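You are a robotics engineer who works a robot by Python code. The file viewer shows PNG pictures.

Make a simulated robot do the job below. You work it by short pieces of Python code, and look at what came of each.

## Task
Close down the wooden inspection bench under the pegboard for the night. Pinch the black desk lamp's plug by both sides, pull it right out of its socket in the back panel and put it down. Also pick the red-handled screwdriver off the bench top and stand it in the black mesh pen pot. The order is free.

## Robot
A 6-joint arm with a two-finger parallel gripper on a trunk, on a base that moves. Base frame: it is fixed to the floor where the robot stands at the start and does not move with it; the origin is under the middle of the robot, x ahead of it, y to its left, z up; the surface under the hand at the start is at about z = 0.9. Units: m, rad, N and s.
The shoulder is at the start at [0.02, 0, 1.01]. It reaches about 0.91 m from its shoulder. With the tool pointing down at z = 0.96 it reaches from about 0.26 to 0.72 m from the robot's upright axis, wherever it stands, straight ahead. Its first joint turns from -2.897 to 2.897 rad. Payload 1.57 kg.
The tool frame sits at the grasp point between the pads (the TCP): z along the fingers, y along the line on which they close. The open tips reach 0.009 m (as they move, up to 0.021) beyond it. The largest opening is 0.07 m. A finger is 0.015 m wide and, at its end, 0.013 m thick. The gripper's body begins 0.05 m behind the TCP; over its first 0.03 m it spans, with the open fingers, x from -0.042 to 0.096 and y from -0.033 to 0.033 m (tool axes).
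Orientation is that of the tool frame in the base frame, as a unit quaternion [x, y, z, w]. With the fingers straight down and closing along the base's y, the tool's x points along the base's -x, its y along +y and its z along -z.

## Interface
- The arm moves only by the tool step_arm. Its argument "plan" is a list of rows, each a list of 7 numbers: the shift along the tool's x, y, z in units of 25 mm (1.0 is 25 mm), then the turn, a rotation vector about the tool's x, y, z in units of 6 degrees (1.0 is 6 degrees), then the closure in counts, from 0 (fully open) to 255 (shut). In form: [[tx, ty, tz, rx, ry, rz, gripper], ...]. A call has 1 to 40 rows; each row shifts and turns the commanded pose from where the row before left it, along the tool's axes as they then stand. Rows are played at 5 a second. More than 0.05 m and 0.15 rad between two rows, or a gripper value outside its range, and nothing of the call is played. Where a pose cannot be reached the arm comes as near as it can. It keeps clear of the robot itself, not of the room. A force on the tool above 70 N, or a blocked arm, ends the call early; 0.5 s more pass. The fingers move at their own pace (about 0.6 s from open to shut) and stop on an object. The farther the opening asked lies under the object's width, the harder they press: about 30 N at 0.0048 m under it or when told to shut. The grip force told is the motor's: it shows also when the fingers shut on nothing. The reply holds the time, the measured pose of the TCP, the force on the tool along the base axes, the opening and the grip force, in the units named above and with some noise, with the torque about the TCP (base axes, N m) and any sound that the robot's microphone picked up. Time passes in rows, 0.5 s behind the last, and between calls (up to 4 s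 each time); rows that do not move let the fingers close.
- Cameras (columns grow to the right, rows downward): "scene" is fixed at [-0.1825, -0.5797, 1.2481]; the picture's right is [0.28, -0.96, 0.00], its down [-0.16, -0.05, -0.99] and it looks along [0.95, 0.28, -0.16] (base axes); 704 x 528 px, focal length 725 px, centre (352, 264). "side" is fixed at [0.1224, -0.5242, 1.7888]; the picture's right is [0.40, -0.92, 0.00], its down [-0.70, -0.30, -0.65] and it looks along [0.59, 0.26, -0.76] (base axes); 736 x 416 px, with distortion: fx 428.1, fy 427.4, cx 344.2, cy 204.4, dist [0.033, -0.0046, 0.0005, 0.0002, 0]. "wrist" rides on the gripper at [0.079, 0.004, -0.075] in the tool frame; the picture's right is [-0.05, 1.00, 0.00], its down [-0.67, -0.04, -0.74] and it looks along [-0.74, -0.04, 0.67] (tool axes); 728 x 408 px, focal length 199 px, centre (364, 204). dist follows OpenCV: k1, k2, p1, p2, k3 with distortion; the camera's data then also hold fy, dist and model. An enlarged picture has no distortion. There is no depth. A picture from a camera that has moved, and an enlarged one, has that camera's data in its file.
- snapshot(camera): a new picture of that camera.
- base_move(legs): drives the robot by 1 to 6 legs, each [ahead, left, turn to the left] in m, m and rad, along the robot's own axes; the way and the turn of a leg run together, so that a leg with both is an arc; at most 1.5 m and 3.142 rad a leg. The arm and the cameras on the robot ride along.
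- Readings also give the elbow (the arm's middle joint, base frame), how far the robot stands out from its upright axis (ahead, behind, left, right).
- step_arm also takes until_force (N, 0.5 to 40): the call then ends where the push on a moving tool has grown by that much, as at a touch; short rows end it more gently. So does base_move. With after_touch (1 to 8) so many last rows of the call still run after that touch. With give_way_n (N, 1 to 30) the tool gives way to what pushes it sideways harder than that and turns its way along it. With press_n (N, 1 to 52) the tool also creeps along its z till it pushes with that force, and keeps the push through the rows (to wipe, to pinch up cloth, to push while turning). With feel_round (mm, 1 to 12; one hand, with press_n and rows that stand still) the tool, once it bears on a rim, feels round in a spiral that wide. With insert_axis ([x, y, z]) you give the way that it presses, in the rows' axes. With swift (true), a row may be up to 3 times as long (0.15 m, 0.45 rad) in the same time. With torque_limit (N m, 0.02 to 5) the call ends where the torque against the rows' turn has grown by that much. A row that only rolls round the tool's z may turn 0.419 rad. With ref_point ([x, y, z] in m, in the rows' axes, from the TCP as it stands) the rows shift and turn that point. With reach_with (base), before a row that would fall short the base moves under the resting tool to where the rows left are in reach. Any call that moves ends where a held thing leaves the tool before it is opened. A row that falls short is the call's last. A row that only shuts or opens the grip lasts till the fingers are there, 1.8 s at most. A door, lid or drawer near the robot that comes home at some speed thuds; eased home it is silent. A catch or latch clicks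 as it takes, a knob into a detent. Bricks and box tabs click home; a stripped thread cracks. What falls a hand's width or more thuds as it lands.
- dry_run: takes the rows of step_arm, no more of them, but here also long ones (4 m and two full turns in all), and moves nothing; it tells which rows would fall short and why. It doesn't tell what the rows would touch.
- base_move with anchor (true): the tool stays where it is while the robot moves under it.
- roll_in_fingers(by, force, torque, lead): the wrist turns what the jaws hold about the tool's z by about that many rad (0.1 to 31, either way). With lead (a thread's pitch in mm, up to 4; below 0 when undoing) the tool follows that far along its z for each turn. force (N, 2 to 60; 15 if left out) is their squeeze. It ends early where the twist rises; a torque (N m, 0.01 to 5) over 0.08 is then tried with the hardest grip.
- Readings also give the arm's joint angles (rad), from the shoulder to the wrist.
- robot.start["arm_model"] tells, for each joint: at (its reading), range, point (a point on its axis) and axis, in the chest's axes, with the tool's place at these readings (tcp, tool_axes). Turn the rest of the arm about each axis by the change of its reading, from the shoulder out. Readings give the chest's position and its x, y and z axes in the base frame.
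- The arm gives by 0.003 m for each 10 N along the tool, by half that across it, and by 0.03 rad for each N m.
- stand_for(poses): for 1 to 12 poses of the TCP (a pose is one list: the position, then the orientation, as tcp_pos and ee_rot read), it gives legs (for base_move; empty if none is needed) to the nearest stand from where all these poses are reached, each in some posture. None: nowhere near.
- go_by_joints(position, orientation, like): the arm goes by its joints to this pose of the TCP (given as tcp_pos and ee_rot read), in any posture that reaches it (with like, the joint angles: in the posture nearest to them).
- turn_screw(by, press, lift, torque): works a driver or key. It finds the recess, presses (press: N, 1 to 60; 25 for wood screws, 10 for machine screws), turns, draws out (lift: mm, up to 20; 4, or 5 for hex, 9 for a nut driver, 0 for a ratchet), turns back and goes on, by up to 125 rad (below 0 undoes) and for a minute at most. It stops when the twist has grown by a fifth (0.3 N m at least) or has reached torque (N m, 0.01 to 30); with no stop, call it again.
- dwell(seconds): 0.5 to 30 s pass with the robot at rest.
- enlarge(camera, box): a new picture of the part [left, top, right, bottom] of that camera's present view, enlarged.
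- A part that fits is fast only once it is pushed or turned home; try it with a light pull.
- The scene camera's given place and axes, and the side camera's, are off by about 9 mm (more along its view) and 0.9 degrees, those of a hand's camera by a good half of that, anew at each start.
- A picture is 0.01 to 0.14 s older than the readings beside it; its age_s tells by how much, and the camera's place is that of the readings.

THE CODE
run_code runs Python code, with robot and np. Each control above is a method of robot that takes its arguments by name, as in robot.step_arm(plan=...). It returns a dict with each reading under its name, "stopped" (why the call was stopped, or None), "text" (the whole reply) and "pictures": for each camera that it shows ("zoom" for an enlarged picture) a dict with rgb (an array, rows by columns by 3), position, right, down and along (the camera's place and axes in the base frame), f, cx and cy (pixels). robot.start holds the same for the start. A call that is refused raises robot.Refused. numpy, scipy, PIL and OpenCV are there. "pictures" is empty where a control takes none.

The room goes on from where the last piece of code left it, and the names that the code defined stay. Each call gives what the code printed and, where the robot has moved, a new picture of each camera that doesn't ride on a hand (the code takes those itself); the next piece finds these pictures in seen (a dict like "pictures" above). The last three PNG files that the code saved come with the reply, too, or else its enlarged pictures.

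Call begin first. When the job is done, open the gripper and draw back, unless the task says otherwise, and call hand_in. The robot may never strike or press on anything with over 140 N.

Request:
begin()

```text
The code runs in /workdir/runs/start0.
time_s: 0.0
tcp_pos: [0.3347, -0.2236, 1.3119]
ee_rot: [0.0, 1.0, 0.0, 0.0]
force: [-1.1, -0.6, -0.7]
torque: [0.01, -0.01, 0.01]
width: 0.0695
gripper_force: 0.0
joint angles: [0.62, 0.037, 0.0, 1.257, 0.0, 1.848, -0.62]
elbow: [0.0628, -0.0294, 1.3714]
robot x, y, heading: [-0.0026, -0.0014, 0.003]
stands out: [0.388, 0.372, 0.321, 0.335]
chest position: [0.0007, 0.0005, 1.0083]
chest axes: [[1.0, 0.0, -0.0007], [0.0, 1.0, 0.0], [0.0007, 0.0, 1.0]]
at 0 s; pictures: scene, side
```

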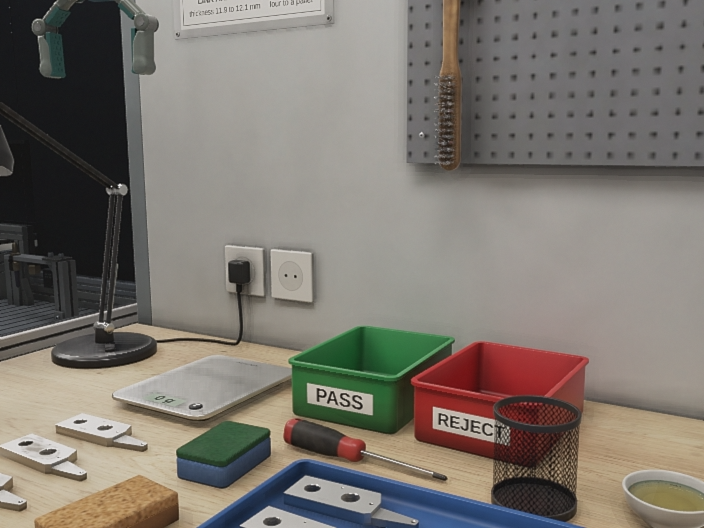

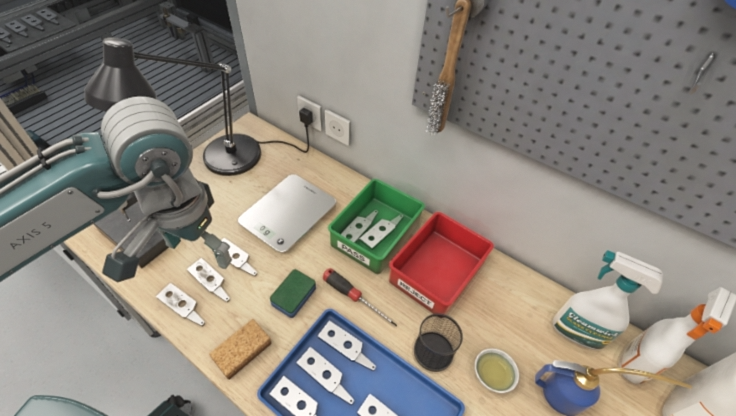

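```python
import numpy as np, json
from PIL import Image
print({k:(v if k!='pictures' else list(v)) for k,v in robot.start.items()})
r=robot.snapshot(camera='wrist')
p=r['pictures']['wrist']; print({k:v for k,v in p.items() if k!='rgb'})
Image.fromarray(p['rgb']).save('w0.png')
r=robot.enlarge(camera='scene',box=[190,220,350,340]); Image.fromarray(r['pictures']['zoom']['rgb']).save('z0.png'); print({k:v for k,v in r['pictures']['zoom'].items() if k!='rgb'})
r=robot.enlarge(camera='scene',box=[270,360,600,528]); Image.fromarray(r['pictures']['zoom']['rgb']).save('z1.png')
for c in ['scene','side']: print({k:v for k,v in robot.start['pictures'][c].items() if k!='rgb'})
```

```text
{'stopped': None, 'text': 'time_s: 0.0\ntcp_pos: [0.3347, -0.2236, 1.3119]\nee_rot: [0.0, 1.0, 0.0, 0.0]\nforce: [-1.1, -0.6, -0.7]\ntorque: [0.01, -0.01, 0.01]\nwidth: 0.0695\ngripper_force: 0.0\njoint angles: [0.62, 0.037, 0.0, 1.257, 0.0, 1.848, -0.62]\nelbow: [0.0628, -0.0294, 1.3714]\nrobot x, y, heading: [-0.0026, -0.0014, 0.003]\nstands out: [0.388, 0.372, 0.321, 0.335]\nchest position: [0.0007, 0.0005, 1.0083]\nchest axes: [[1.0, 0.0, -0.0007], [0.0, 1.0, 0.0], [0.0007, 0.0, 1.0]]', 'time_s': 0.0, 'tcp_pos': [0.3347, -0.2236, 1.3119], 'ee_rot': [0.0, 1.0, 0.0, 0.0], 'force': [-1.1, -0.6, -0.7], 'torque': [0.01, -0.01, 0.01], 'width': 0.0695, 'gripper_force': 0.0, 'joint angles': [0.62, 0.037, 0.0, 1.257, 0.0, 1.848, -0.62], 'elbow': [0.0628, -0.0294, 1.3714], 'robot x, y, heading': [-0.0026, -0.0014, 0.003], 'stands out': [0.388, 0.372, 0.321, 0.335], 'chest position': [0.0007, 0.0005, 1.0083], 'chest axes': [[1.0, 0.0, -0.0007], [0.0, 1.0, 0.0], [0.0007, 0.0, 1.0]], 'pictures': ['scene', 'wrist', 'side'], 'arm_model': {'at': [0.62012, 0.03613, 0.0, 1.25716, -0.00017, 1.84813, -0.62012],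 'range': [[-2.86234, 2.86234], [-1.46608, 2.05949], [0.0, 0.0], [0.03491, 2.56563], [-2.86234, 2.86234], [-2.00713, 2.00713], [-3.00197, 3.00197]], 'point': [[0.0194, 0.0, -0.1664], [0.0193, 0.0, 0.0011], [0.0224, -0.0023, 0.1097], [0.0606, -0.0297, 0.3617], [0.1417, -0.0877, 0.4297], [0.3321, -0.2237, 0.4965], [0.3322, -0.2237, 0.4265]], 'axis': [[0.0007, 0.0, -1.0], [0.5812, 0.8138, 0.0004], [0.0, 0.0, 0.0], [0.5812, 0.8138, 0.0004], [0.7824, -0.559, 0.2745], [0.5812, 0.8137, 0.0003], [0.0007, -0.0001, -1.0]], 'slides': [False, False, False, False, False, False, False], 'tcp': [0.3322, -0.2237, 0.3054], 'tool_axes': [[-1.0, 0.0, -0.0007], [0.0, 1.0, -0.0001], [0.0007, -0.0001, -1.0]]}}
{'position': array([ 0.2557, -0.2178,  1.3896]), 'right': array([ 5.370e-02,  9.986e-01, -8.000e-04]), 'down': array([ 0.6665, -0.0352,  0.7447]), 'along': array([ 0.7436, -0.0405, -0.6675]), 'f': 199.1, 'cx': 364.0, 'cy': 204.0, 'age_s': 0.045}
{'position': array([-0.1825, -0.5797,  1.2481]), 'right': array([ 0.2811, -0.9597,  0.    ]), 'down': array([-0.1569, -0.046 , -0.9865]), 'along': array([ 0.9468,  0.2773, -0.1635]), 'f': 3191.5, 'cx': 712.8, 'cy': 193.6, 'age_s': 0.063}
{'position': array([-0.1825, -0.5797,  1.2481]), 'right': array([ 0.2811, -0.9597,  0.    ]), 'down': array([-0.1569, -0.046 , -0.9865]), 'along': array([ 0.9468,  0.2773, -0.1635]), 'f': 725.3, 'cx': 352.0, 'cy': 264.0, 'age_s': 0.063}
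{'position': array([ 0.1224, -0.5242,  1.7888]), 'right': array([ 0.3986, -0.9171,  0.    ]), 'down': array([-0.6989, -0.3038, -0.6475]), 'along': array([ 0.5938,  0.2581, -0.7621]), 'f': 428.1, 'cx': 344.2, 'cy': 204.4, 'fy': 427.4, 'dist': array([ 0.033 , -0.0046,  0.0005,  0.0002,  0.    ]), 'model': 'radial', 'age_s': 0.087}
at 0 s; pictures: w0.png, z0.png, z1.png
```

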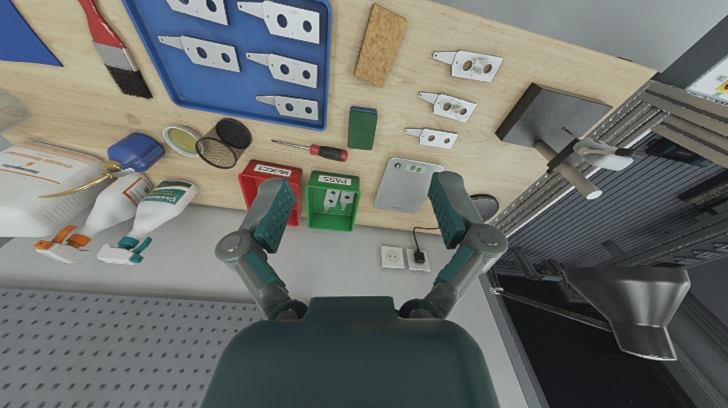

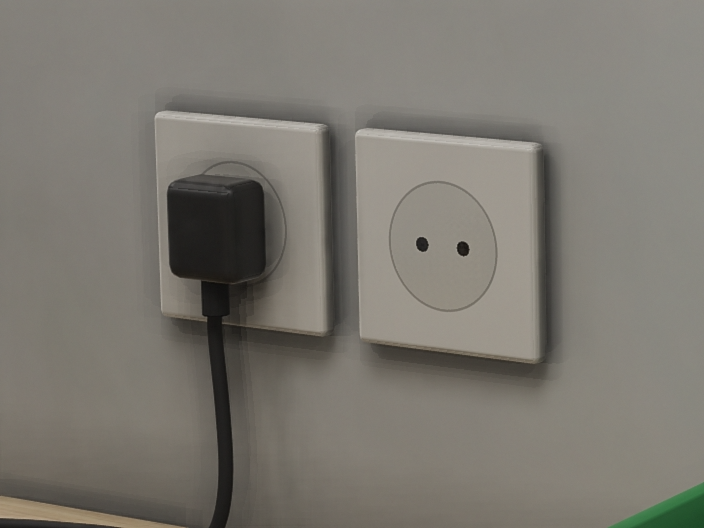

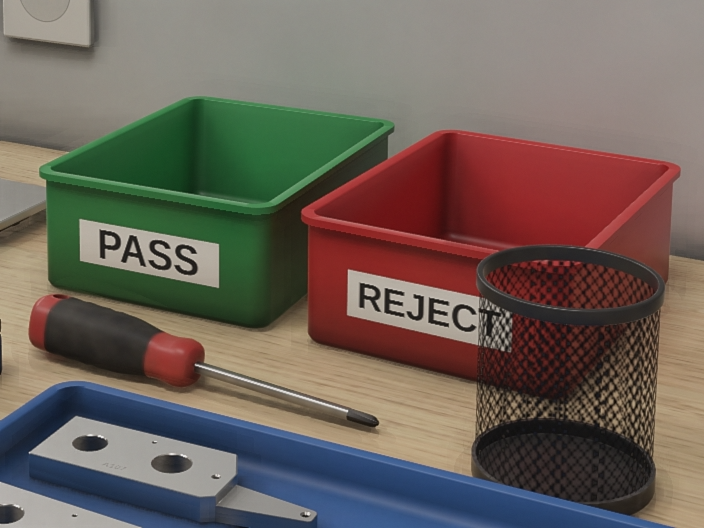

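```python
import cv2
from scipy.spatial.transform import Rotation as Rot
def ray(p,u,v):
    if 'dist' in p:
        K=np.array([[p['f'],0,p['cx']],[0,p.get('fy',p['f']),p['cy']],[0,0,1]])
        x,y=cv2.undistortPoints(np.array([[[u,v]]],float),K,np.array(p['dist']))[0,0]
    else:
        x=(u-p['cx'])/p['f'];y=(v-p['cy'])/p['f']
    d=np.array(p['along'])+x*np.array(p['right'])+y*np.array(p['down'])
    return np.array(p['position']),d/np.linalg.norm(d)
def proj(p,X):
    d=np.array(X)-p['position']; c=np.array([d@p['right'],d@p['down'],d@p['along']])
    if 'dist' in p:
        K=np.array([[p['f'],0,p['cx']],[0,p.get('fy',p['f']),p['cy']],[0,0,1]])
        return cv2.projectPoints(c[None],np.zeros(3),np.zeros(3),K,np.array(p['dist']))[0][0,0]
    return np.array([p['cx']+p['f']*c[0]/c[2],p['cy']+p['f']*c[1]/c[2]])
def tri(*obs):
    A=np.zeros((3,3));b=np.zeros(3);rs=[]
    for p,u,v in obs:
        o,d=ray(p,u,v);M=np.eye(3)-np.outer(d,d);A+=M;b+=M@o;rs.append((o,d))
    X=np.linalg.solve(A,b)
    return X.round(4),[round(float(np.linalg.norm(np.cross(X-o,d))),4) for o,d in rs]
def onz(p,u,v,z):
    o,d=ray(p,u,v);return (o+d*(z-o[2])/d[2]).round(4)
S0=robot.start['pictures']['scene'];D0=robot.start['pictures']['side'];W0=p
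print('plug',tri((S0,238,271),(D0,305,116),(W0,419,257)))
print('sock2',tri((S0,291,276),(D0,337,127),(W0,392,257)))
print('tip',tri((S0,447,478),(D0,397,325),(W0,271,141)))
print('butt',tri((S0,286,430),(D0,326,274),(W0,347,156)))
print('pot top',tri((S0,537,412),(D0,440,331),(W0,215,152)))
print('pot bot',tri((S0,534,498),(D0,434,351),(W0,233,133)))
print('lamp base',tri((S0,104,348),(D0,232,154)))
print('scale button',tri((S0,196,406),(D0,281,241),(W0,398,166)))
for n,(u,v) in dict(e1=(63,243),e2=(250,416),corner=(249,112),back=(560,288)).items(): print(n,onz(D0,u,v,0.9))
for i,(c,b) in enumerate([('side',[270,70,390,170]),('side',[300,250,480,380]),('side',[60,20,360,280])]):
    r=robot.enlarge(camera=c,box=b); Image.fromarray(r['pictures']['zoom']['rgb']).save(f'z{i}.png')
```

```text
plug (array([ 0.9662, -0.0396,  1.031 ]), [0.0055, 0.003, 0.0066])
sock2 (array([ 0.9588, -0.1419,  1.0304]), [0.0068, 0.0036, 0.0079])
tip (array([ 0.5302, -0.4751,  0.9082]), [0.0052, 0.01, 0.008])
butt (array([ 0.5826, -0.278 ,  0.9151]), [0.0047, 0.0061, 0.0061])
pot top (array([ 0.5029, -0.5619,  1.0011]), [0.0063, 0.0147, 0.011])
pot bot (array([ 0.5034, -0.5633,  0.9115]), [0.0048, 0.0115, 0.0086])
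lamp base (array([0.863 , 0.1706, 0.8992]), [0.0028, 0.0028])
scale button (array([ 0.6279, -0.1329,  0.9116]), [0.0026, 0.0043, 0.0045])
e1 [0.4186 0.3712 0.9   ]
e2 [ 0.2576 -0.2697  0.9   ]
corner [1.0592 0.2283 0.9   ]
back [ 0.7809 -0.7832  0.9   ]
at 0 s; pictures: z0.png, z1.png, z2.png
```

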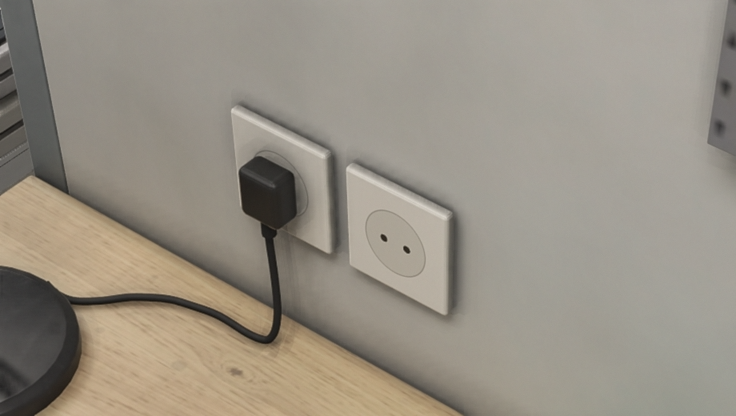

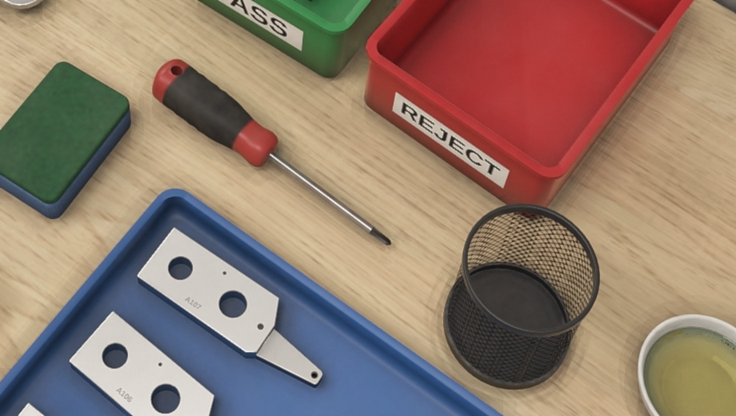

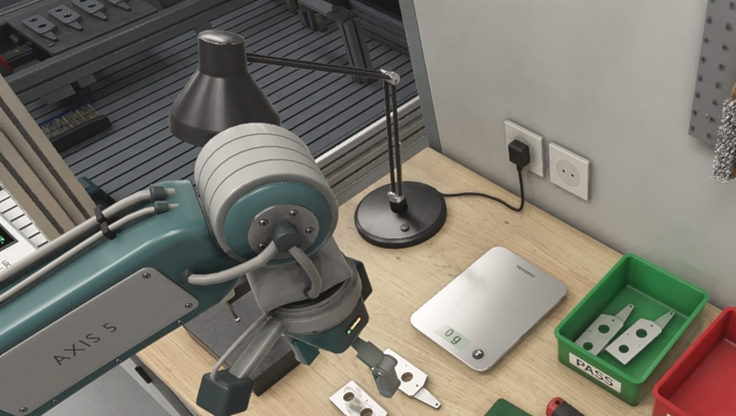

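```python
print('lamp top',tri((D0,117,43),(W0,650,356)))
print('lamp elbow',tri((D0,226,68),(S0,118,190),(W0,497,291)))
print('shade',tri((D0,119,92),(W0,625,268)))
last=robot.start
def pose(r=None):
    r=r or last
    return np.array(r['tcp_pos']),Rot.from_quat(r['ee_rot'])
def rows_to(p0,R0,p1,R1,g,step=0.02,rstep=0.08,ease=True):
    p1=np.array(p1,float);rv=(R0.inv()*R1).as_rotvec()
    n=int(max(1,np.ceil(np.linalg.norm(p1-p0)/step),np.ceil(np.linalg.norm(rv)/rstep)))
    if ease and n>=3:
        w=np.array([0.35,0.7]+[1]*(n-1)+[0.7,0.35]); s=np.cumsum(w)/w.sum()
    else: s=np.arange(1,n+1)/n
    rows=[];pp=p0;Rp=R0
    for t in s:
        pn=p0+(p1-p0)*t;Rn=R0*Rot.from_rotvec(rv*t)
        rows.append(list(Rp.inv().apply(pn-pp)/0.025)+list((Rp.inv()*Rn).as_rotvec()/np.radians(6))+[g])
        pp,Rp=pn,Rn
    return [[float(x) for x in r] for r in rows]
def brief(r):
    print({k:r.get(k) for k in ['stopped','time_s','tcp_pos','ee_rot','force','torque','width','gripper_force','joint angles']})
    for l in r['text'].split('\n'):
        if not any(l.startswith(k) for k in ['time_s','tcp_pos','ee_rot','force:','torque','width','gripper_force','joint angles','elbow','robot x','stands out','chest']): print('  >',l)
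G=0
def go(p1,R1=None,g=None,step=0.02,rstep=0.08,quiet=False,**kw):
    global last,G
    p0,R0=pose()
    if R1 is None:R1=R0
    if g is not None:G=g
    rows=rows_to(p0,R0,p1,R1,G,step,rstep)
    for i in range(0,len(rows),40):
        last=robot.step_arm(plan=rows[i:i+40],**kw)
        if last['stopped']:break
    if not quiet or last['stopped']:brief(last)
    return last
def dry(*poses):
    p0,R0=pose();rows=[]
    for p1,R1 in poses:
        rows+=rows_to(p0,R0,p1,R1,G,0.1,0.3,False);p0,R0=np.array(p1,float),R1
    r=robot.dry_run(plan=rows);print(len(rows),r['text']);return r
def Rtool(yaw,pitch):
    # yaw: heading (deg) the tool leans to/camera looks to; pitch: lean from straight down toward that heading (camera below/behind)
    return Rot.from_euler('z',yaw,degrees=True)*Rot.from_euler('y',-pitch,degrees=True)*Rot.from_quat([0,1,0,0])
views=[]
def snap(name=None,cam='wrist',scale=2):
    r=robot.snapshot(camera=cam);p=r['pictures'][cam]
    if cam=='wrist': p['tcp']=pose();views.append(p);print('view',len(views)-1)
    if name: Image.fromarray(p['rgb']).resize((p['rgb'].shape[1]*scale,p['rgb'].shape[0]*scale),Image.LANCZOS).save(name)
    return p
def zoom(cam,box,name):
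    r=robot.enlarge(camera=cam,box=[int(b) for b in box]);p=r['pictures']['zoom'];p['tcp']=pose()
    if name:Image.fromarray(p['rgb']).save(name)
    return p
W0['tcp']=pose();views.append(W0)
print(Rtool(0,45).as_matrix().round(2))
for pitch in (90,70,55,45):
    R=Rtool(-15,pitch)
    print(pitch,robot.stand_for(poses=[[0.97,-0.04,1.03]+list(R.as_quat())])['text'])
dry(([0.57,-0.32,1.1],Rtool(75,-22)),([0.57,-0.32,0.915],Rtool(75,-22)),([0.57,-0.32,1.2],Rtool(75,-22)),([0.48,-0.5,1.2],Rtool(-45,60)),([0.48,-0.54,1.04],Rtool(-45,45)))
```

```text
lamp top (array([0.6546, 0.1859, 1.3585]), [0.0047, 0.0047])
lamp elbow (array([0.9075, 0.1546, 1.1733]), [0.0055, 0.0055, 0.0074])
shade (array([0.6617, 0.2645, 1.2208]), [0.0091, 0.0091])
[[-0.71  0.    0.71]
 [ 0.    1.    0.  ]
 [-0.71  0.   -0.71]]
90 legs: None
70 legs: [[1.125, -0.45, 0.0], [0.0, 0.0, -0.262]]
55 legs: [[1.125, -0.45, 0.0], [0.0, 0.0, -0.262]]
45 legs: [[1.2, -0.3, 0.0], [0.0, 0.0, -0.262]]
20 every row is in reach
at 0 s; pictures: scene, side
```

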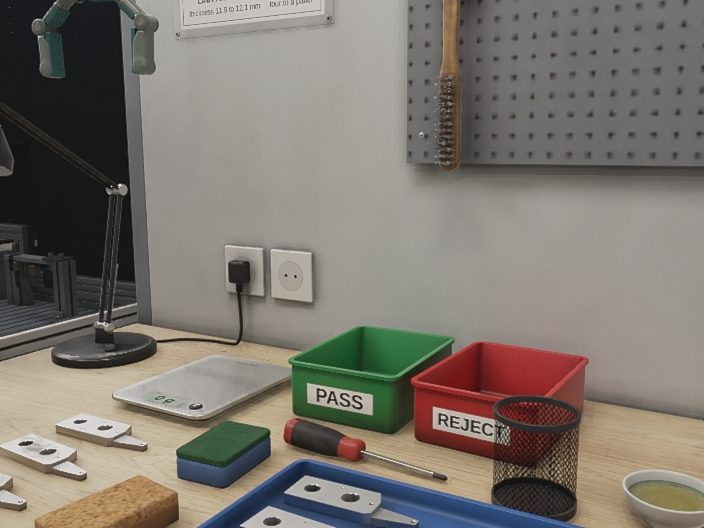

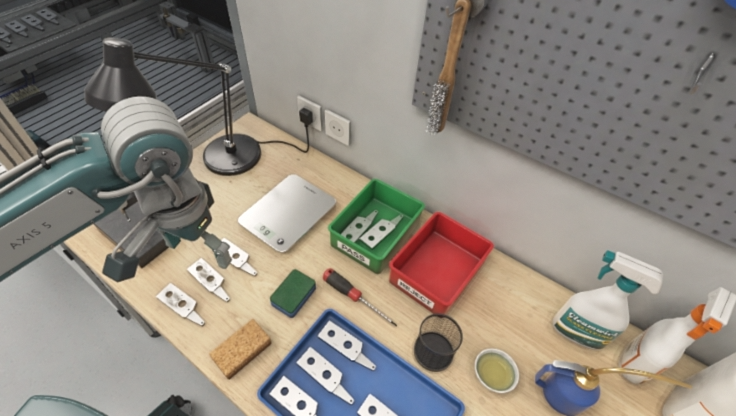

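```python
for pitch in (90,80,70,55,45):
    for x in (0.97,):
        R=Rtool(-15,pitch)
        print('pitch',pitch);dry(([0.7,0.0,1.1],R),([x,-0.04,1.03],R))
go([0.36,-0.24,1.31],Rtool(75,0))
snap('w1.png')
go([0.36,-0.24,1.31],Rtool(120,0))
snap('w2.png')
```

```text
pitch 90
9 would fall short: row 9 (row 9: the arm is stretched; short by 0.044 m and 0.0 rad; no clear posture reaches the last pose from here; it does with the base 0.1 m ahead and 0.0 to the left; with reach_with the robot looks for a place from which the rows are in reach)
pitch 80
8 would fall short: row 8 (row 8: the arm is stretched; short by 0.049 m and 0.0 rad; no clear posture reaches the last pose from here; it does with the base 0.1 m ahead and 0.0 to the left; with reach_with the robot looks for a place from which the rows are in reach)
pitch 70
8 would fall short: row 8 (row 8: the arm is stretched; short by 0.061 m and 0.0 rad; no clear posture reaches the last pose from here; it does with the base 0.2 m ahead and 0.0 to the left; with reach_with the robot looks for a place from which the rows are in reach)
pitch 55
8 would fall short: row 8 (row 8: the arm is stretched; short by 0.094 m and 0.0 rad; no clear posture reaches the last pose from here; it does with the base 0.2 m ahead and 0.0 to the left; with reach_with the robot looks for a place from which the rows are in reach)
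pitch 45
8 would fall short: row 7, 8 (row 7: the arm is stretched; short by 0.029 m and 0.0 rad; no clear posture reaches the last pose from here; it does with the base 0.2 m ahead and 0.0 to the left; with reach_with the robot looks for a place from which the rows are in reach)
{'stopped': None, 'time_s': 5.0, 'tcp_pos': [0.3584, -0.2404, 1.3129], 'ee_rot': [-0.61, 0.793, 0.002, -0.002], 'force': [0.0, 0.1, 0.3], 'torque': [-0.05, 0.02, 0.01], 'width': 0.0695, 'gripper_force': 0.0, 'joint angles': [0.618, 0.127, 0.0, 1.148, 0.0, 1.869, -1.929]}
  > joints allow a turn about the tool's z of: [4.887, -1.047]
view 1
{'stopped': None, 'time_s': 8.0, 'tcp_pos': [0.3602, -0.2394, 1.3088], 'ee_rot': [0.866, -0.5, 0.0, -0.001], 'force': [-0.6, -0.4, 0.1], 'torque': [0.03, 0.01, -0.02], 'width': 0.0695, 'gripper_force': 0.1, 'joint angles': [0.616, 0.122, 0.0, 1.166, 0.002, 1.852, -2.709]}
  > joints allow a turn about the tool's z of: [5.585, -0.175]
view 2
at 8 s; pictures: scene, side, w1.png, w2.png
```

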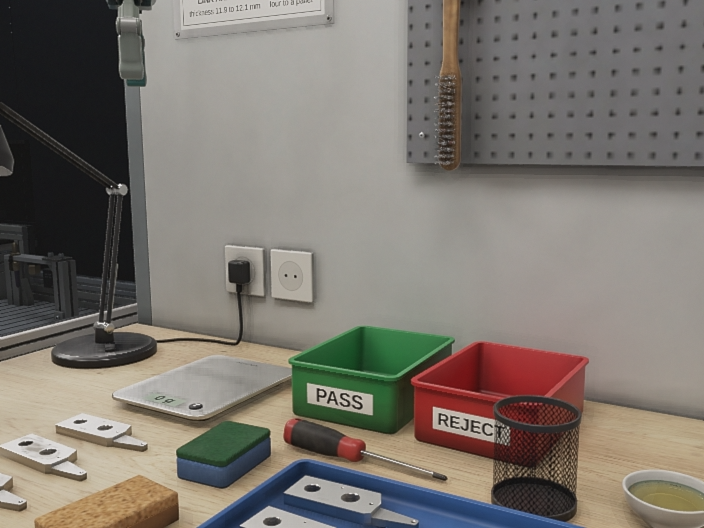

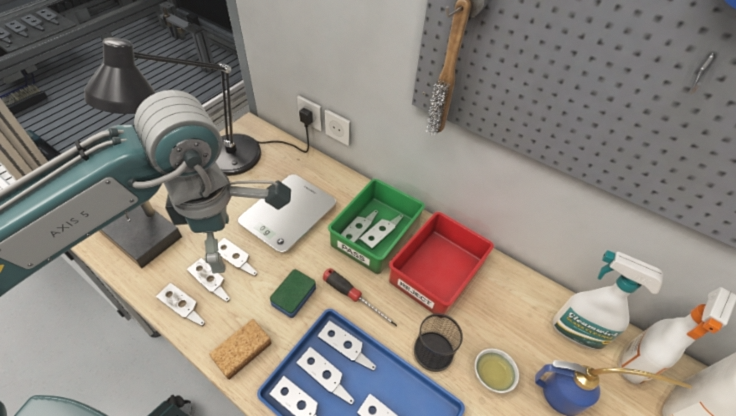

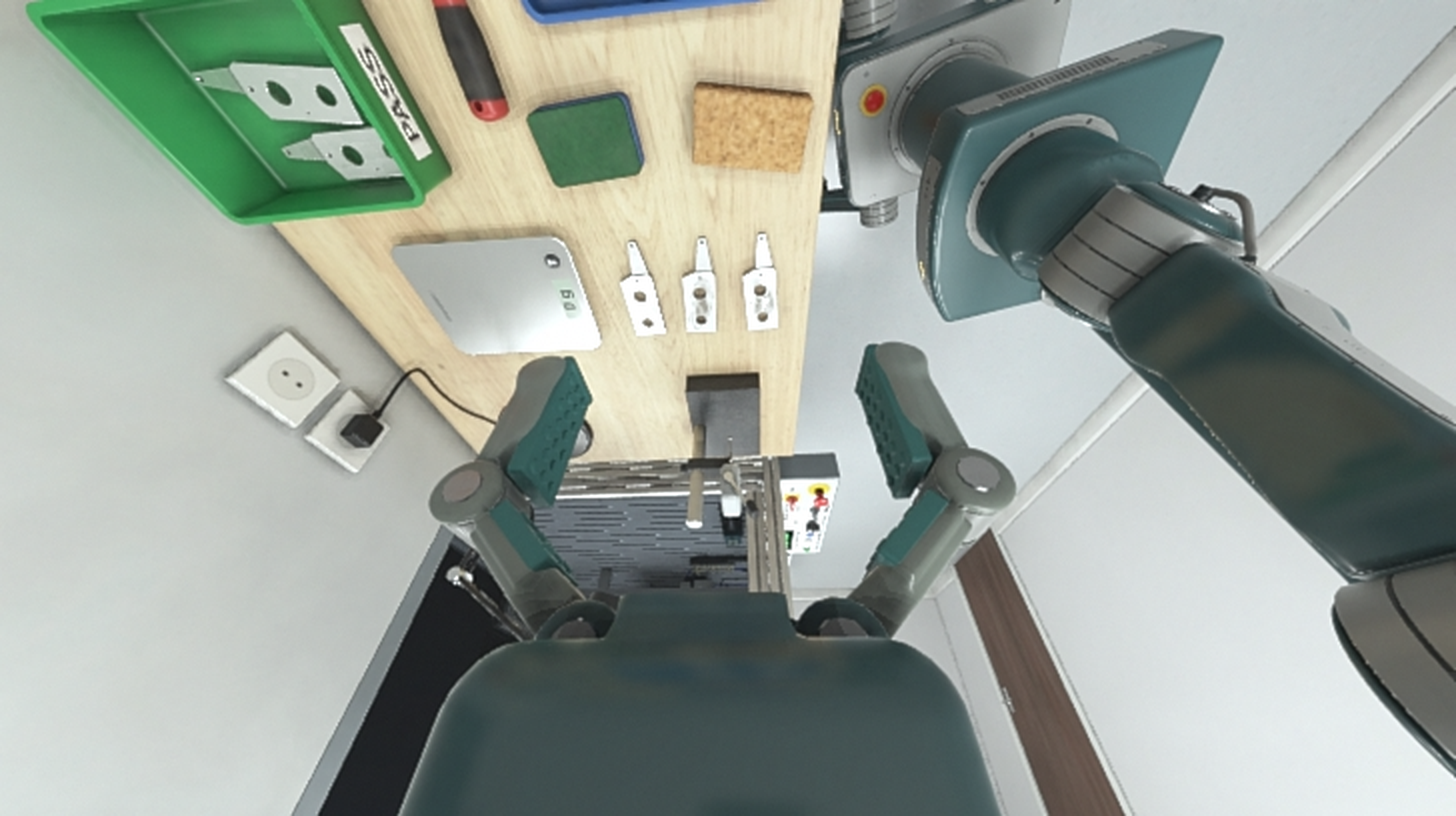

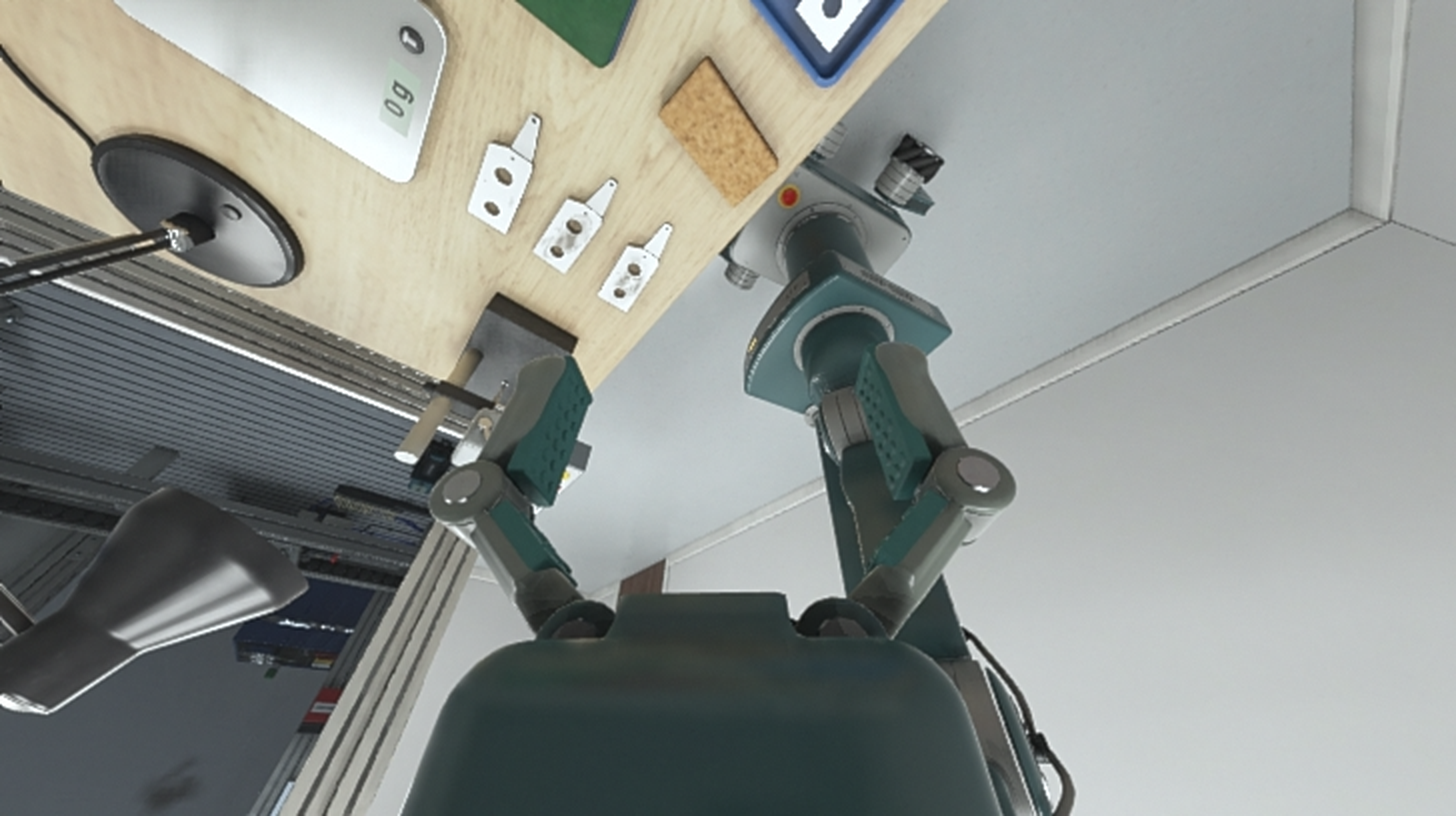

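```python
print('chest corners',tri((views[1],948/2,320/2),(views[2],746/2,393/2)),tri((views[1],1222/2,38/2),(views[2],950/2,330/2)),tri((views[1],942/2,110/2),(views[2],830/2,254/2)))
print('estop',tri((views[1],873/2,100/2),(views[2],790/2,195/2)))
print('gauge post',tri((views[1],694/2,523/2),(views[2],406/2,457/2),(W0,594,195)))
go([0.52,-0.42,1.15],Rtool(75,-22))
snap('w1.png')
go([0.47,-0.47,1.15],Rtool(-15,-15))
snap('w2.png')
```

```text
chest corners (array([0.0981, 0.1974, 0.8149]), [0.0014, 0.0014]) (array([-0.175 , -0.0909,  0.7839]), [0.0006, 0.0006]) (array([ 0.1287, -0.1226,  0.8124]), [0.0033, 0.0033])
estop (array([ 0.1315, -0.0751,  0.4826]), [0.0016, 0.0016])
gauge post (array([0.5673, 0.2298, 1.1045]), [0.0021, 0.0011, 0.0028])
{'stopped': None, 'time_s': 12.1, 'tcp_pos': [0.5189, -0.4211, 1.1517], 'ee_rot': [-0.596, 0.78, -0.119, -0.15], 'force': [-0.2, 0.2, 0.5], 'torque': [0.0, 0.02, 0.0], 'width': 0.0695, 'gripper_force': 0.0, 'joint angles': [0.599, 0.738, 0.0, 0.723, -0.361, 1.545, -1.918]}
  > joints allow a turn about the tool's z of: [4.887, -1.047]
view 3
{'stopped': None, 'time_s': 14.8, 'tcp_pos': [0.5049, -0.4335, 1.1497], 'ee_rot': [-0.402, 0.899, -0.083, -0.155], 'force': [-0.2, -0.1, 0.1], 'torque': [-0.03, -0.02, 0.02], 'width': 0.0695, 'gripper_force': 0.0, 'joint angles': [0.628, 0.937, 0.0, 0.346, -0.368, 1.848, -1.576]}
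  > out of reach, approached as far as the arm can: row 8 (row 8: the arm is stretched; short by 0.003 m and 0.07 rad)
  > joints allow a turn about the tool's z of: [4.538, -1.396]
view 4
at 15 s; pictures: scene, side, w1.png, w2.png
```

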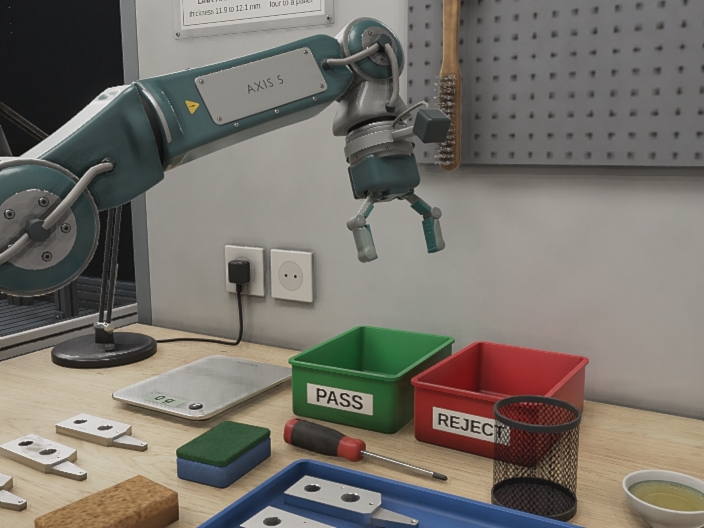

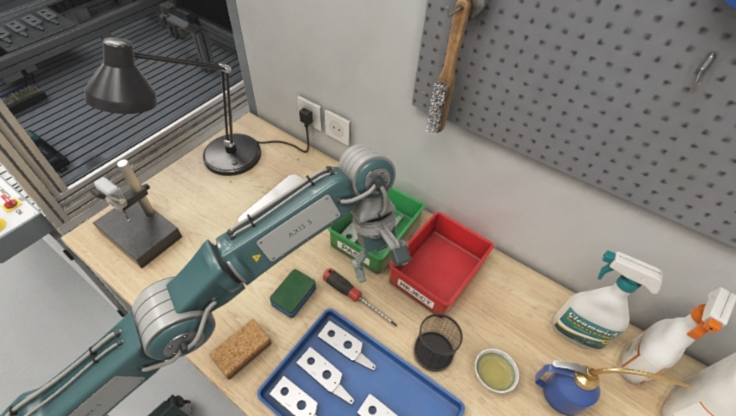

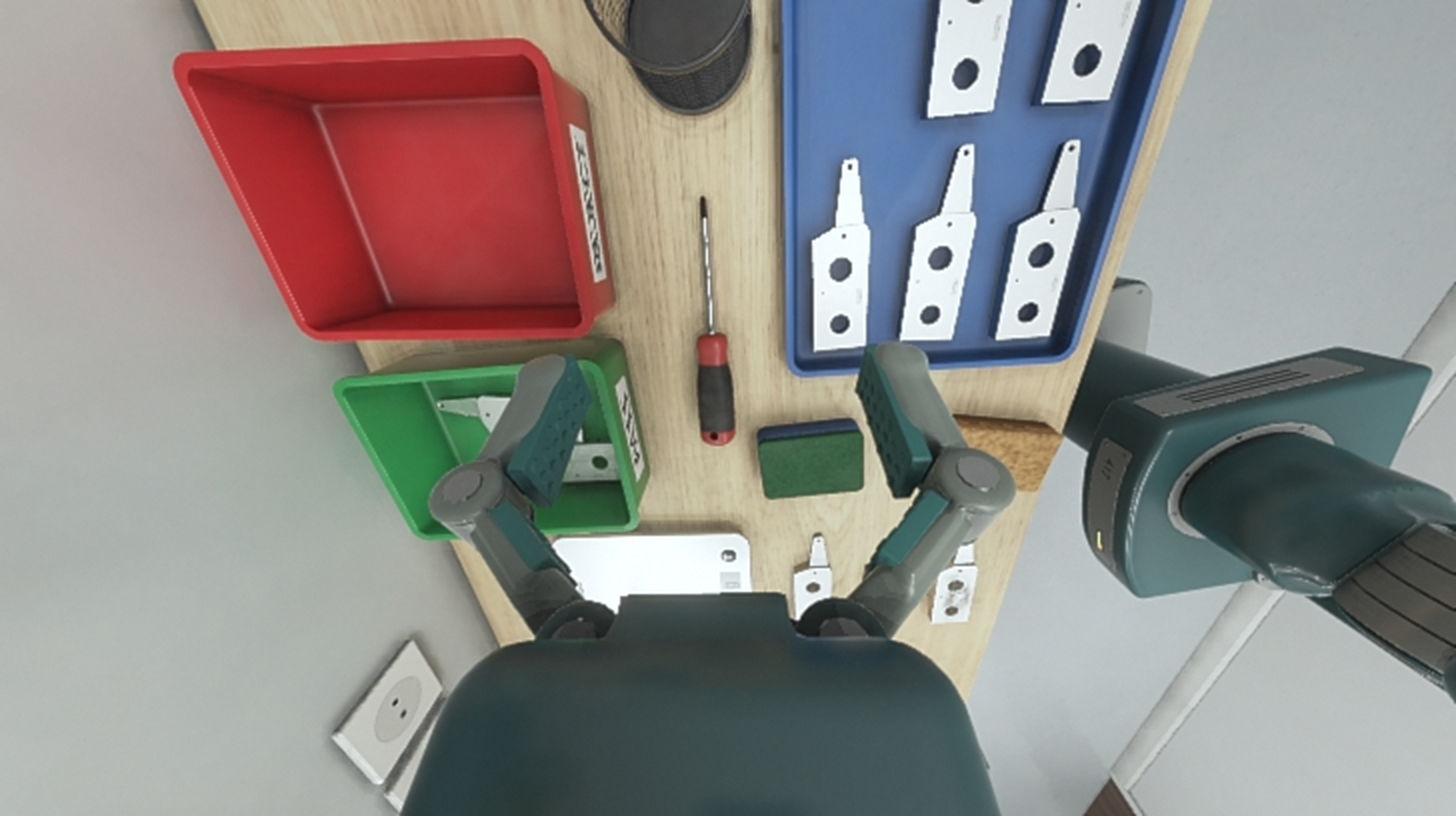

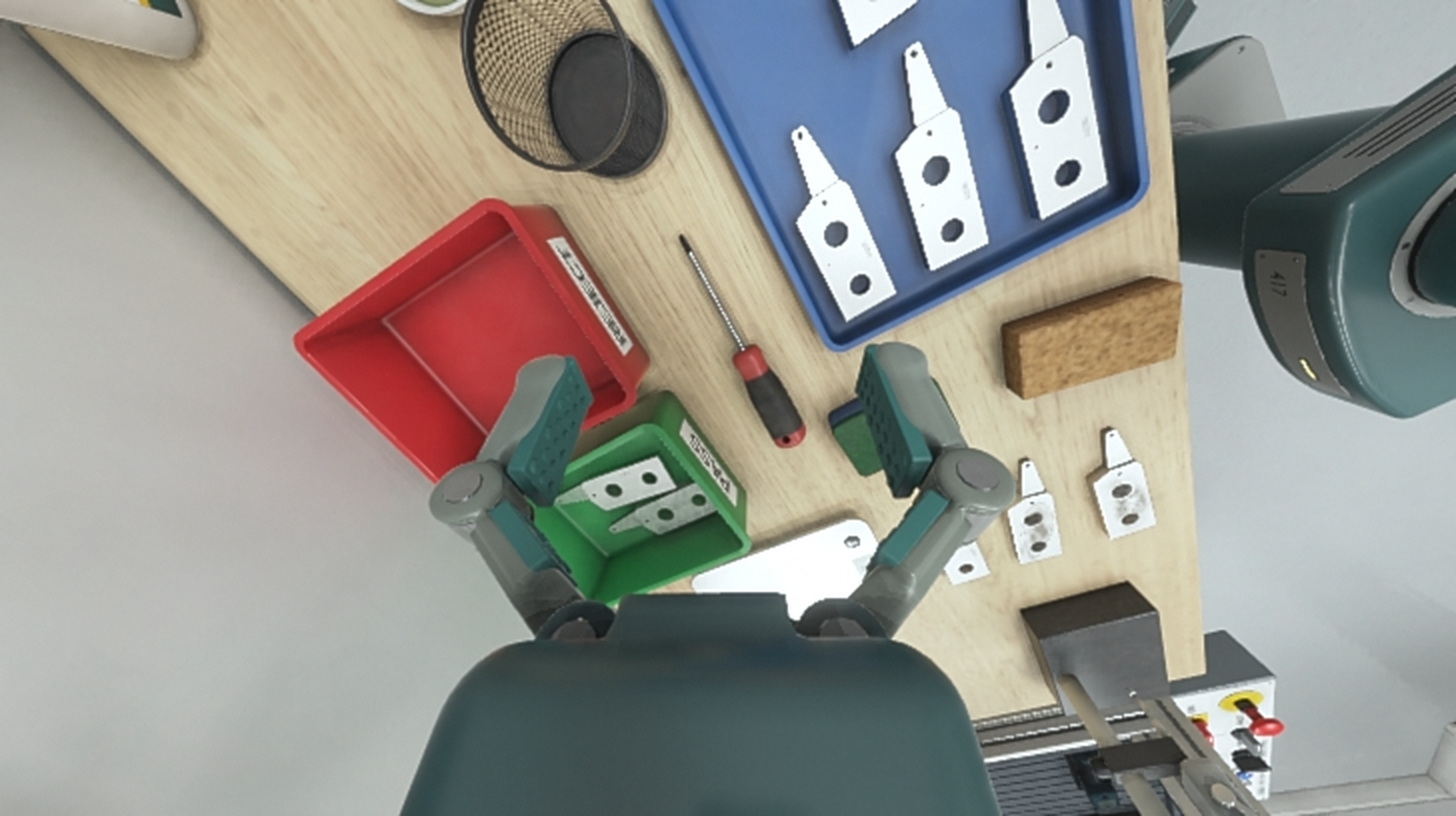

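```python
go([0.43,-0.40,1.12],Rtool(-15,0))
snap('w1.png')
go([0.40,-0.40,1.12],Rtool(-80,0))
snap('w2.png')
```

```text
{'stopped': None, 'time_s': 18.7, 'tcp_pos': [0.4301, -0.4005, 1.1185], 'ee_rot': [0.13, 0.991, 0.0, 0.001], 'force': [0.6, -0.1, 1.0], 'torque': [0.03, 0.02, 0.0], 'width': 0.0695, 'gripper_force': 0.0, 'joint angles': [0.775, 0.513, 0.0, 1.147, 0.003, 1.48, -0.515]}
  > joints allow a turn about the tool's z of: [3.491, -2.443]
view 5
{'stopped': None, 'time_s': 22.8, 'tcp_pos': [0.3987, -0.4009, 1.1199], 'ee_rot': [0.642, 0.766, -0.001, -0.001], 'force': [-0.5, 0.1, 0.8], 'torque': [0.0, 0.0, -0.02], 'width': 0.0695, 'gripper_force': 0.1, 'joint angles': [0.813, 0.445, 0.0, 1.25, 0.0, 1.449, 0.583]}
  > joints allow a turn about the tool's z of: [2.269, -3.491]
view 6
at 23 s; pictures: scene, side, w1.png, w2.png
```

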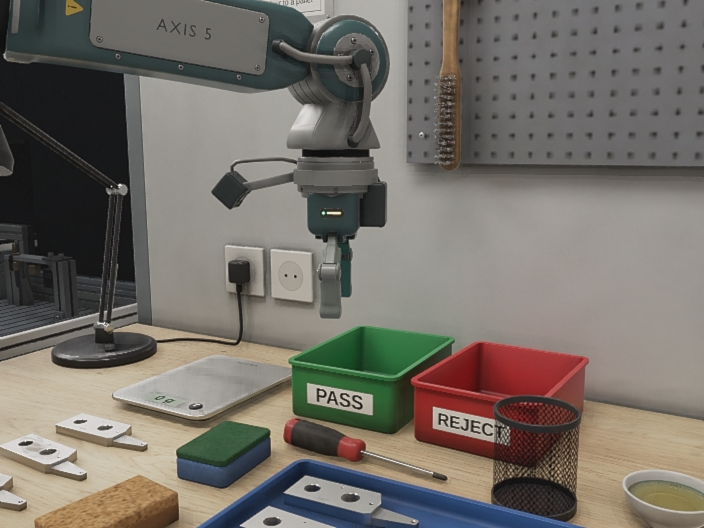

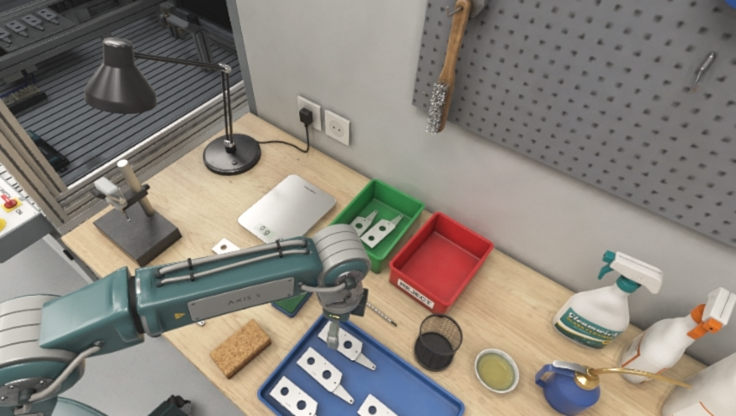

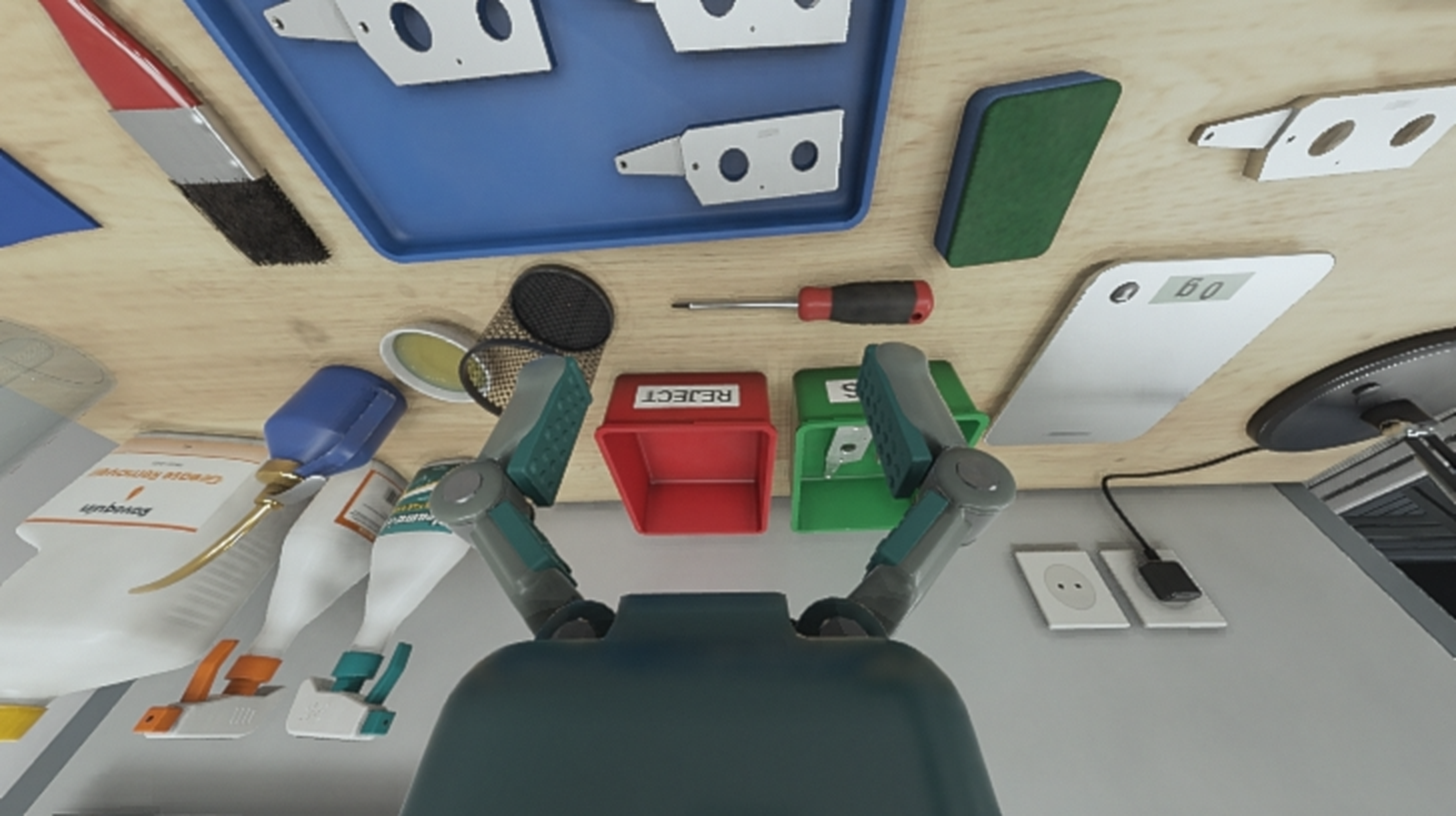

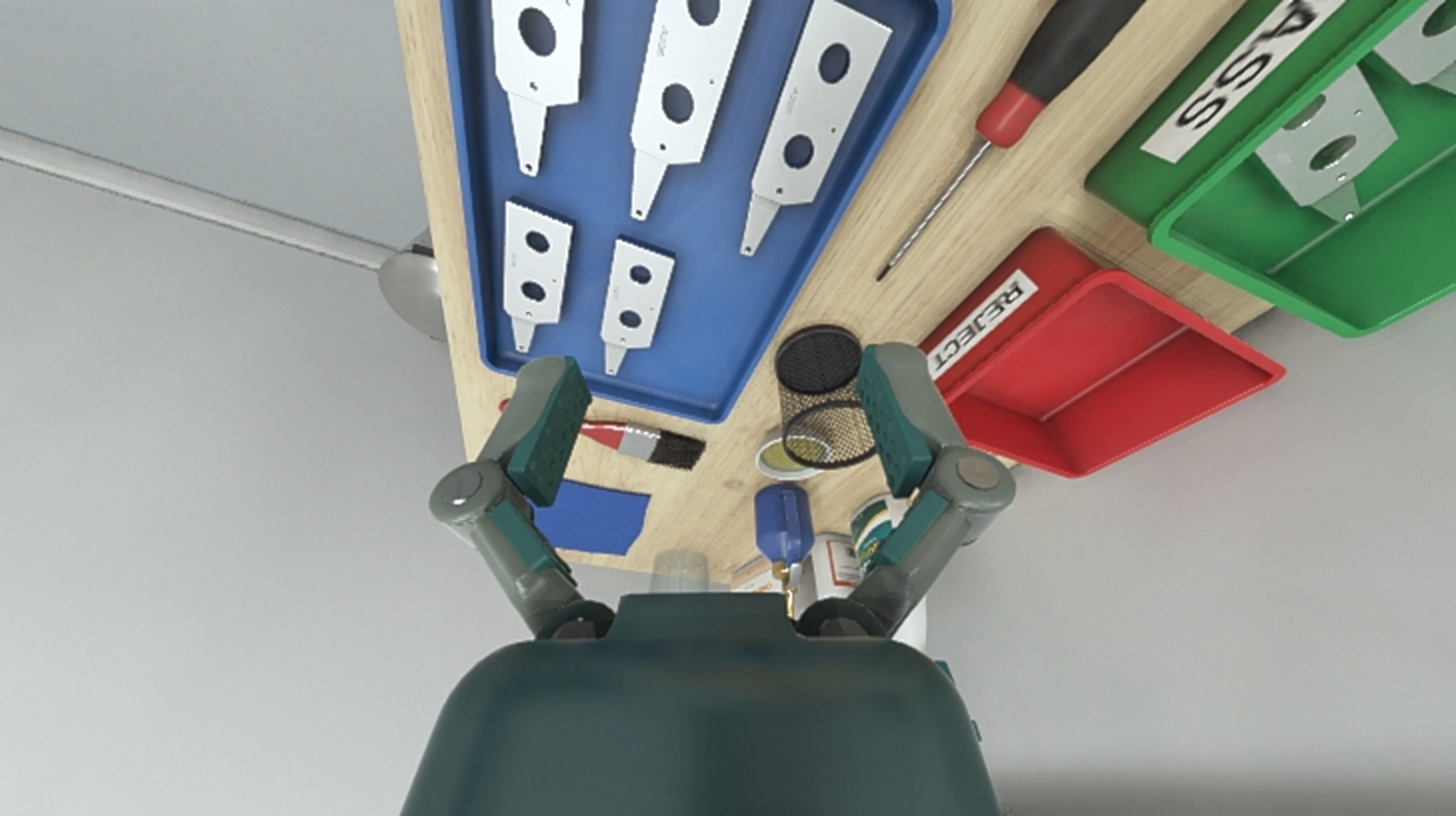

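```python
from scipy.optimize import least_squares
cams={i:v for i,v in enumerate(views)};cams['S']=S0;cams['D']=D0
def h(u,v):return ((u+0.5)/2-0.5,(v+0.5)/2-0.5)
def zs(u,v): return (270+u*330/704,360-(528*330/704-168)*1+v*330/704) 
obs={
'a7b':{3:h(841,269),4:h(836,233),5:h(734,164),6:h(798,151),0:(289,107),'S':(350.5,497),'D':(348.5,344.5)},
'a7s':{3:h(840,323),4:h(860,284),5:h(804,156),6:h(834,62),0:(308,110),'S':(312,488),'D':(332.5,333)},
'a7t':{3:h(850,167),4:h(800,135),5:h(622,164),6:h(748,248),'S':(414,521)},
'a6b':{3:h(940,257),4:h(936,169),6:h(677,103)},
'a6t':{3:h(966,152),4:h(914,53),6:h(639,212)},
'a5b':{3:h(1041,254),4:h(1054,104),6:h(538,32)},
'tip':{3:h(703,196),4:h(681,235),5:h(671,305),6:h(878,280),0:(271,141),'S':(447,478),'D':(397,326)},
'junc':{3:h(712,335),4:h(744,347),5:h(799,304),6:h(988,141)},
'bhole':{1:h(485,104),3:h(714,436),4:h(786,440),5:h(915,317)},
'btn':{1:h(552,261),2:h(411,40),3:h(728,556),4:h(852,542),5:h(1125,292),'S':(196,406),'D':(281,241)},
'sock':{1:h(292,379),3:h(398,707),5:h(1069,586),0:(392,257),'S':(290.5,275.5),'D':(337,128.5)},
'lb':{1:h(640,296),2:h(503,175),3:h(812,587),5:h(1331,137)},
'ls':{1:h(648,322),2:h(492,208),4:h(965,568),5:h(1413,130)},
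}
def adj(p,x):
    # x: shift (3) and turn (3) in the camera's own axes
    M=np.array([p['right'],p['down'],p['along']]).T
    U,_,Vt=np.linalg.svd(M);M=U@Vt
    q=dict(p);q['position']=np.array(p['position'])+M@x[:3]
    M2=M@Rot.from_rotvec(x[3:]).as_matrix();q['right'],q['down'],q['along']=M2.T
    return q
def BA(obs,cams):
    names=list(obs);keys=sorted({k for o in obs.values() for k in o},key=str)
    X0=np.array([tri(*[(cams[k],*uv) for k,uv in obs[n].items()])[0] for n in names])
    def unpack(x):
        he=x[:6];d={k:x[6+6*i:12+6*i] for i,k in enumerate(keys)};X=x[6+6*len(keys):].reshape(-1,3)
        cc={k:adj(cams[k],d[k]+(he if not isinstance(k,str) else 0)) for k in keys}
        return he,d,X,cc
    def res(x):
        he,d,X,cc=unpack(x);r=[he[:3]/0.004,he[3:]/0.007]
        for k in keys:
            s=(0.007,0.012) if isinstance(k,str) else (0.0008,0.002)
            r+=[d[k][:3]/s[0],d[k][3:]/s[1]]
        for n,Xi in zip(names,X):
            for k,uv in obs[n].items(): r.append((proj(cc[k],Xi)-uv)/(0.8 if isinstance(k,str) else 0.5*max(1,cams[k]['f']/600)))
        return np.concatenate(r)
    sol=least_squares(res,np.r_[np.zeros(6+6*len(keys)),X0.ravel()],loss='soft_l1',x_scale=0.01)
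    he,d,X,cc=unpack(sol.x)
    for n,Xi in zip(names,X): print(n,Xi.round(4),{k:round(float(np.linalg.norm(proj(cc[k],Xi)-uv)),1) for k,uv in obs[n].items()})
    print('he',he.round(4),{k:d[k].round(4) for k in keys if isinstance(k,str)})
    return he,d,dict(zip(names,X)),cc
HE,dd,PX,CC=BA(obs,cams)
```

```text
a7b [ 0.4417 -0.3968  0.9201] {3: 0.2, 4: 0.3, 5: 0.4, 6: 0.0, 0: 0.2, 'S': 0.2, 'D': 0.1}
a7s [ 0.4504 -0.3555  0.9196] {3: 0.6, 4: 0.1, 5: 0.4, 6: 0.2, 0: 0.1, 'S': 0.5, 'D': 0.5}
a7t [ 0.4221 -0.4615  0.9157] {3: 0.3, 4: 0.1, 5: 0.4, 6: 0.1, 'S': 0.4}
a6b [ 0.3697 -0.3828  0.9191] {3: 0.2, 4: 0.2, 6: 0.0}
a6t [ 0.3462 -0.4454  0.9164] {3: 0.2, 4: 0.3, 6: 0.3}
a5b [ 0.2993 -0.3628  0.9187] {3: 0.1, 4: 0.2, 6: 0.3}
tip [ 0.5261 -0.476   0.9107] {3: 0.1, 4: 0.3, 5: 0.3, 6: 0.2, 0: 0.5, 'S': 0.3, 'D': 0.5}
junc [ 0.5511 -0.3783  0.9185] {3: 0.7, 4: 0.8, 5: 0.7, 6: 0.3}
bhole [ 0.577  -0.2953  0.9365] {1: 3.2, 3: 0.1, 4: 0.4, 5: 0.5}
btn [ 0.6135 -0.1426  0.9235] {1: 0.5, 2: 0.1, 3: 0.1, 4: 0.0, 5: 0.3, 'S': 0.4, 'D': 0.2}
sock [ 0.9399 -0.1499  1.0336] {1: 0.1, 3: 0.2, 5: 0.1, 0: 0.6, 'S': 0.5, 'D': 0.3}
lb [ 0.5378 -0.0618  0.9155] {1: 0.4, 2: 0.3, 3: 0.1, 5: 0.4}
ls [ 0.5468 -0.021   0.9161] {1: 0.3, 2: 0.3, 4: 0.2, 5: 0.1}
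he [ 0.0036  0.0023  0.0112  0.0045 -0.0039 -0.005 ] {'D': array([-0.0002,  0.0027, -0.0062, -0.0069,  0.0018, -0.0009]), 'S': array([-0.0017, -0.0047,  0.0069, -0.0009,  0.0057,  0.0041])}
at 23 s; pictures: none, as the robot has not moved
```

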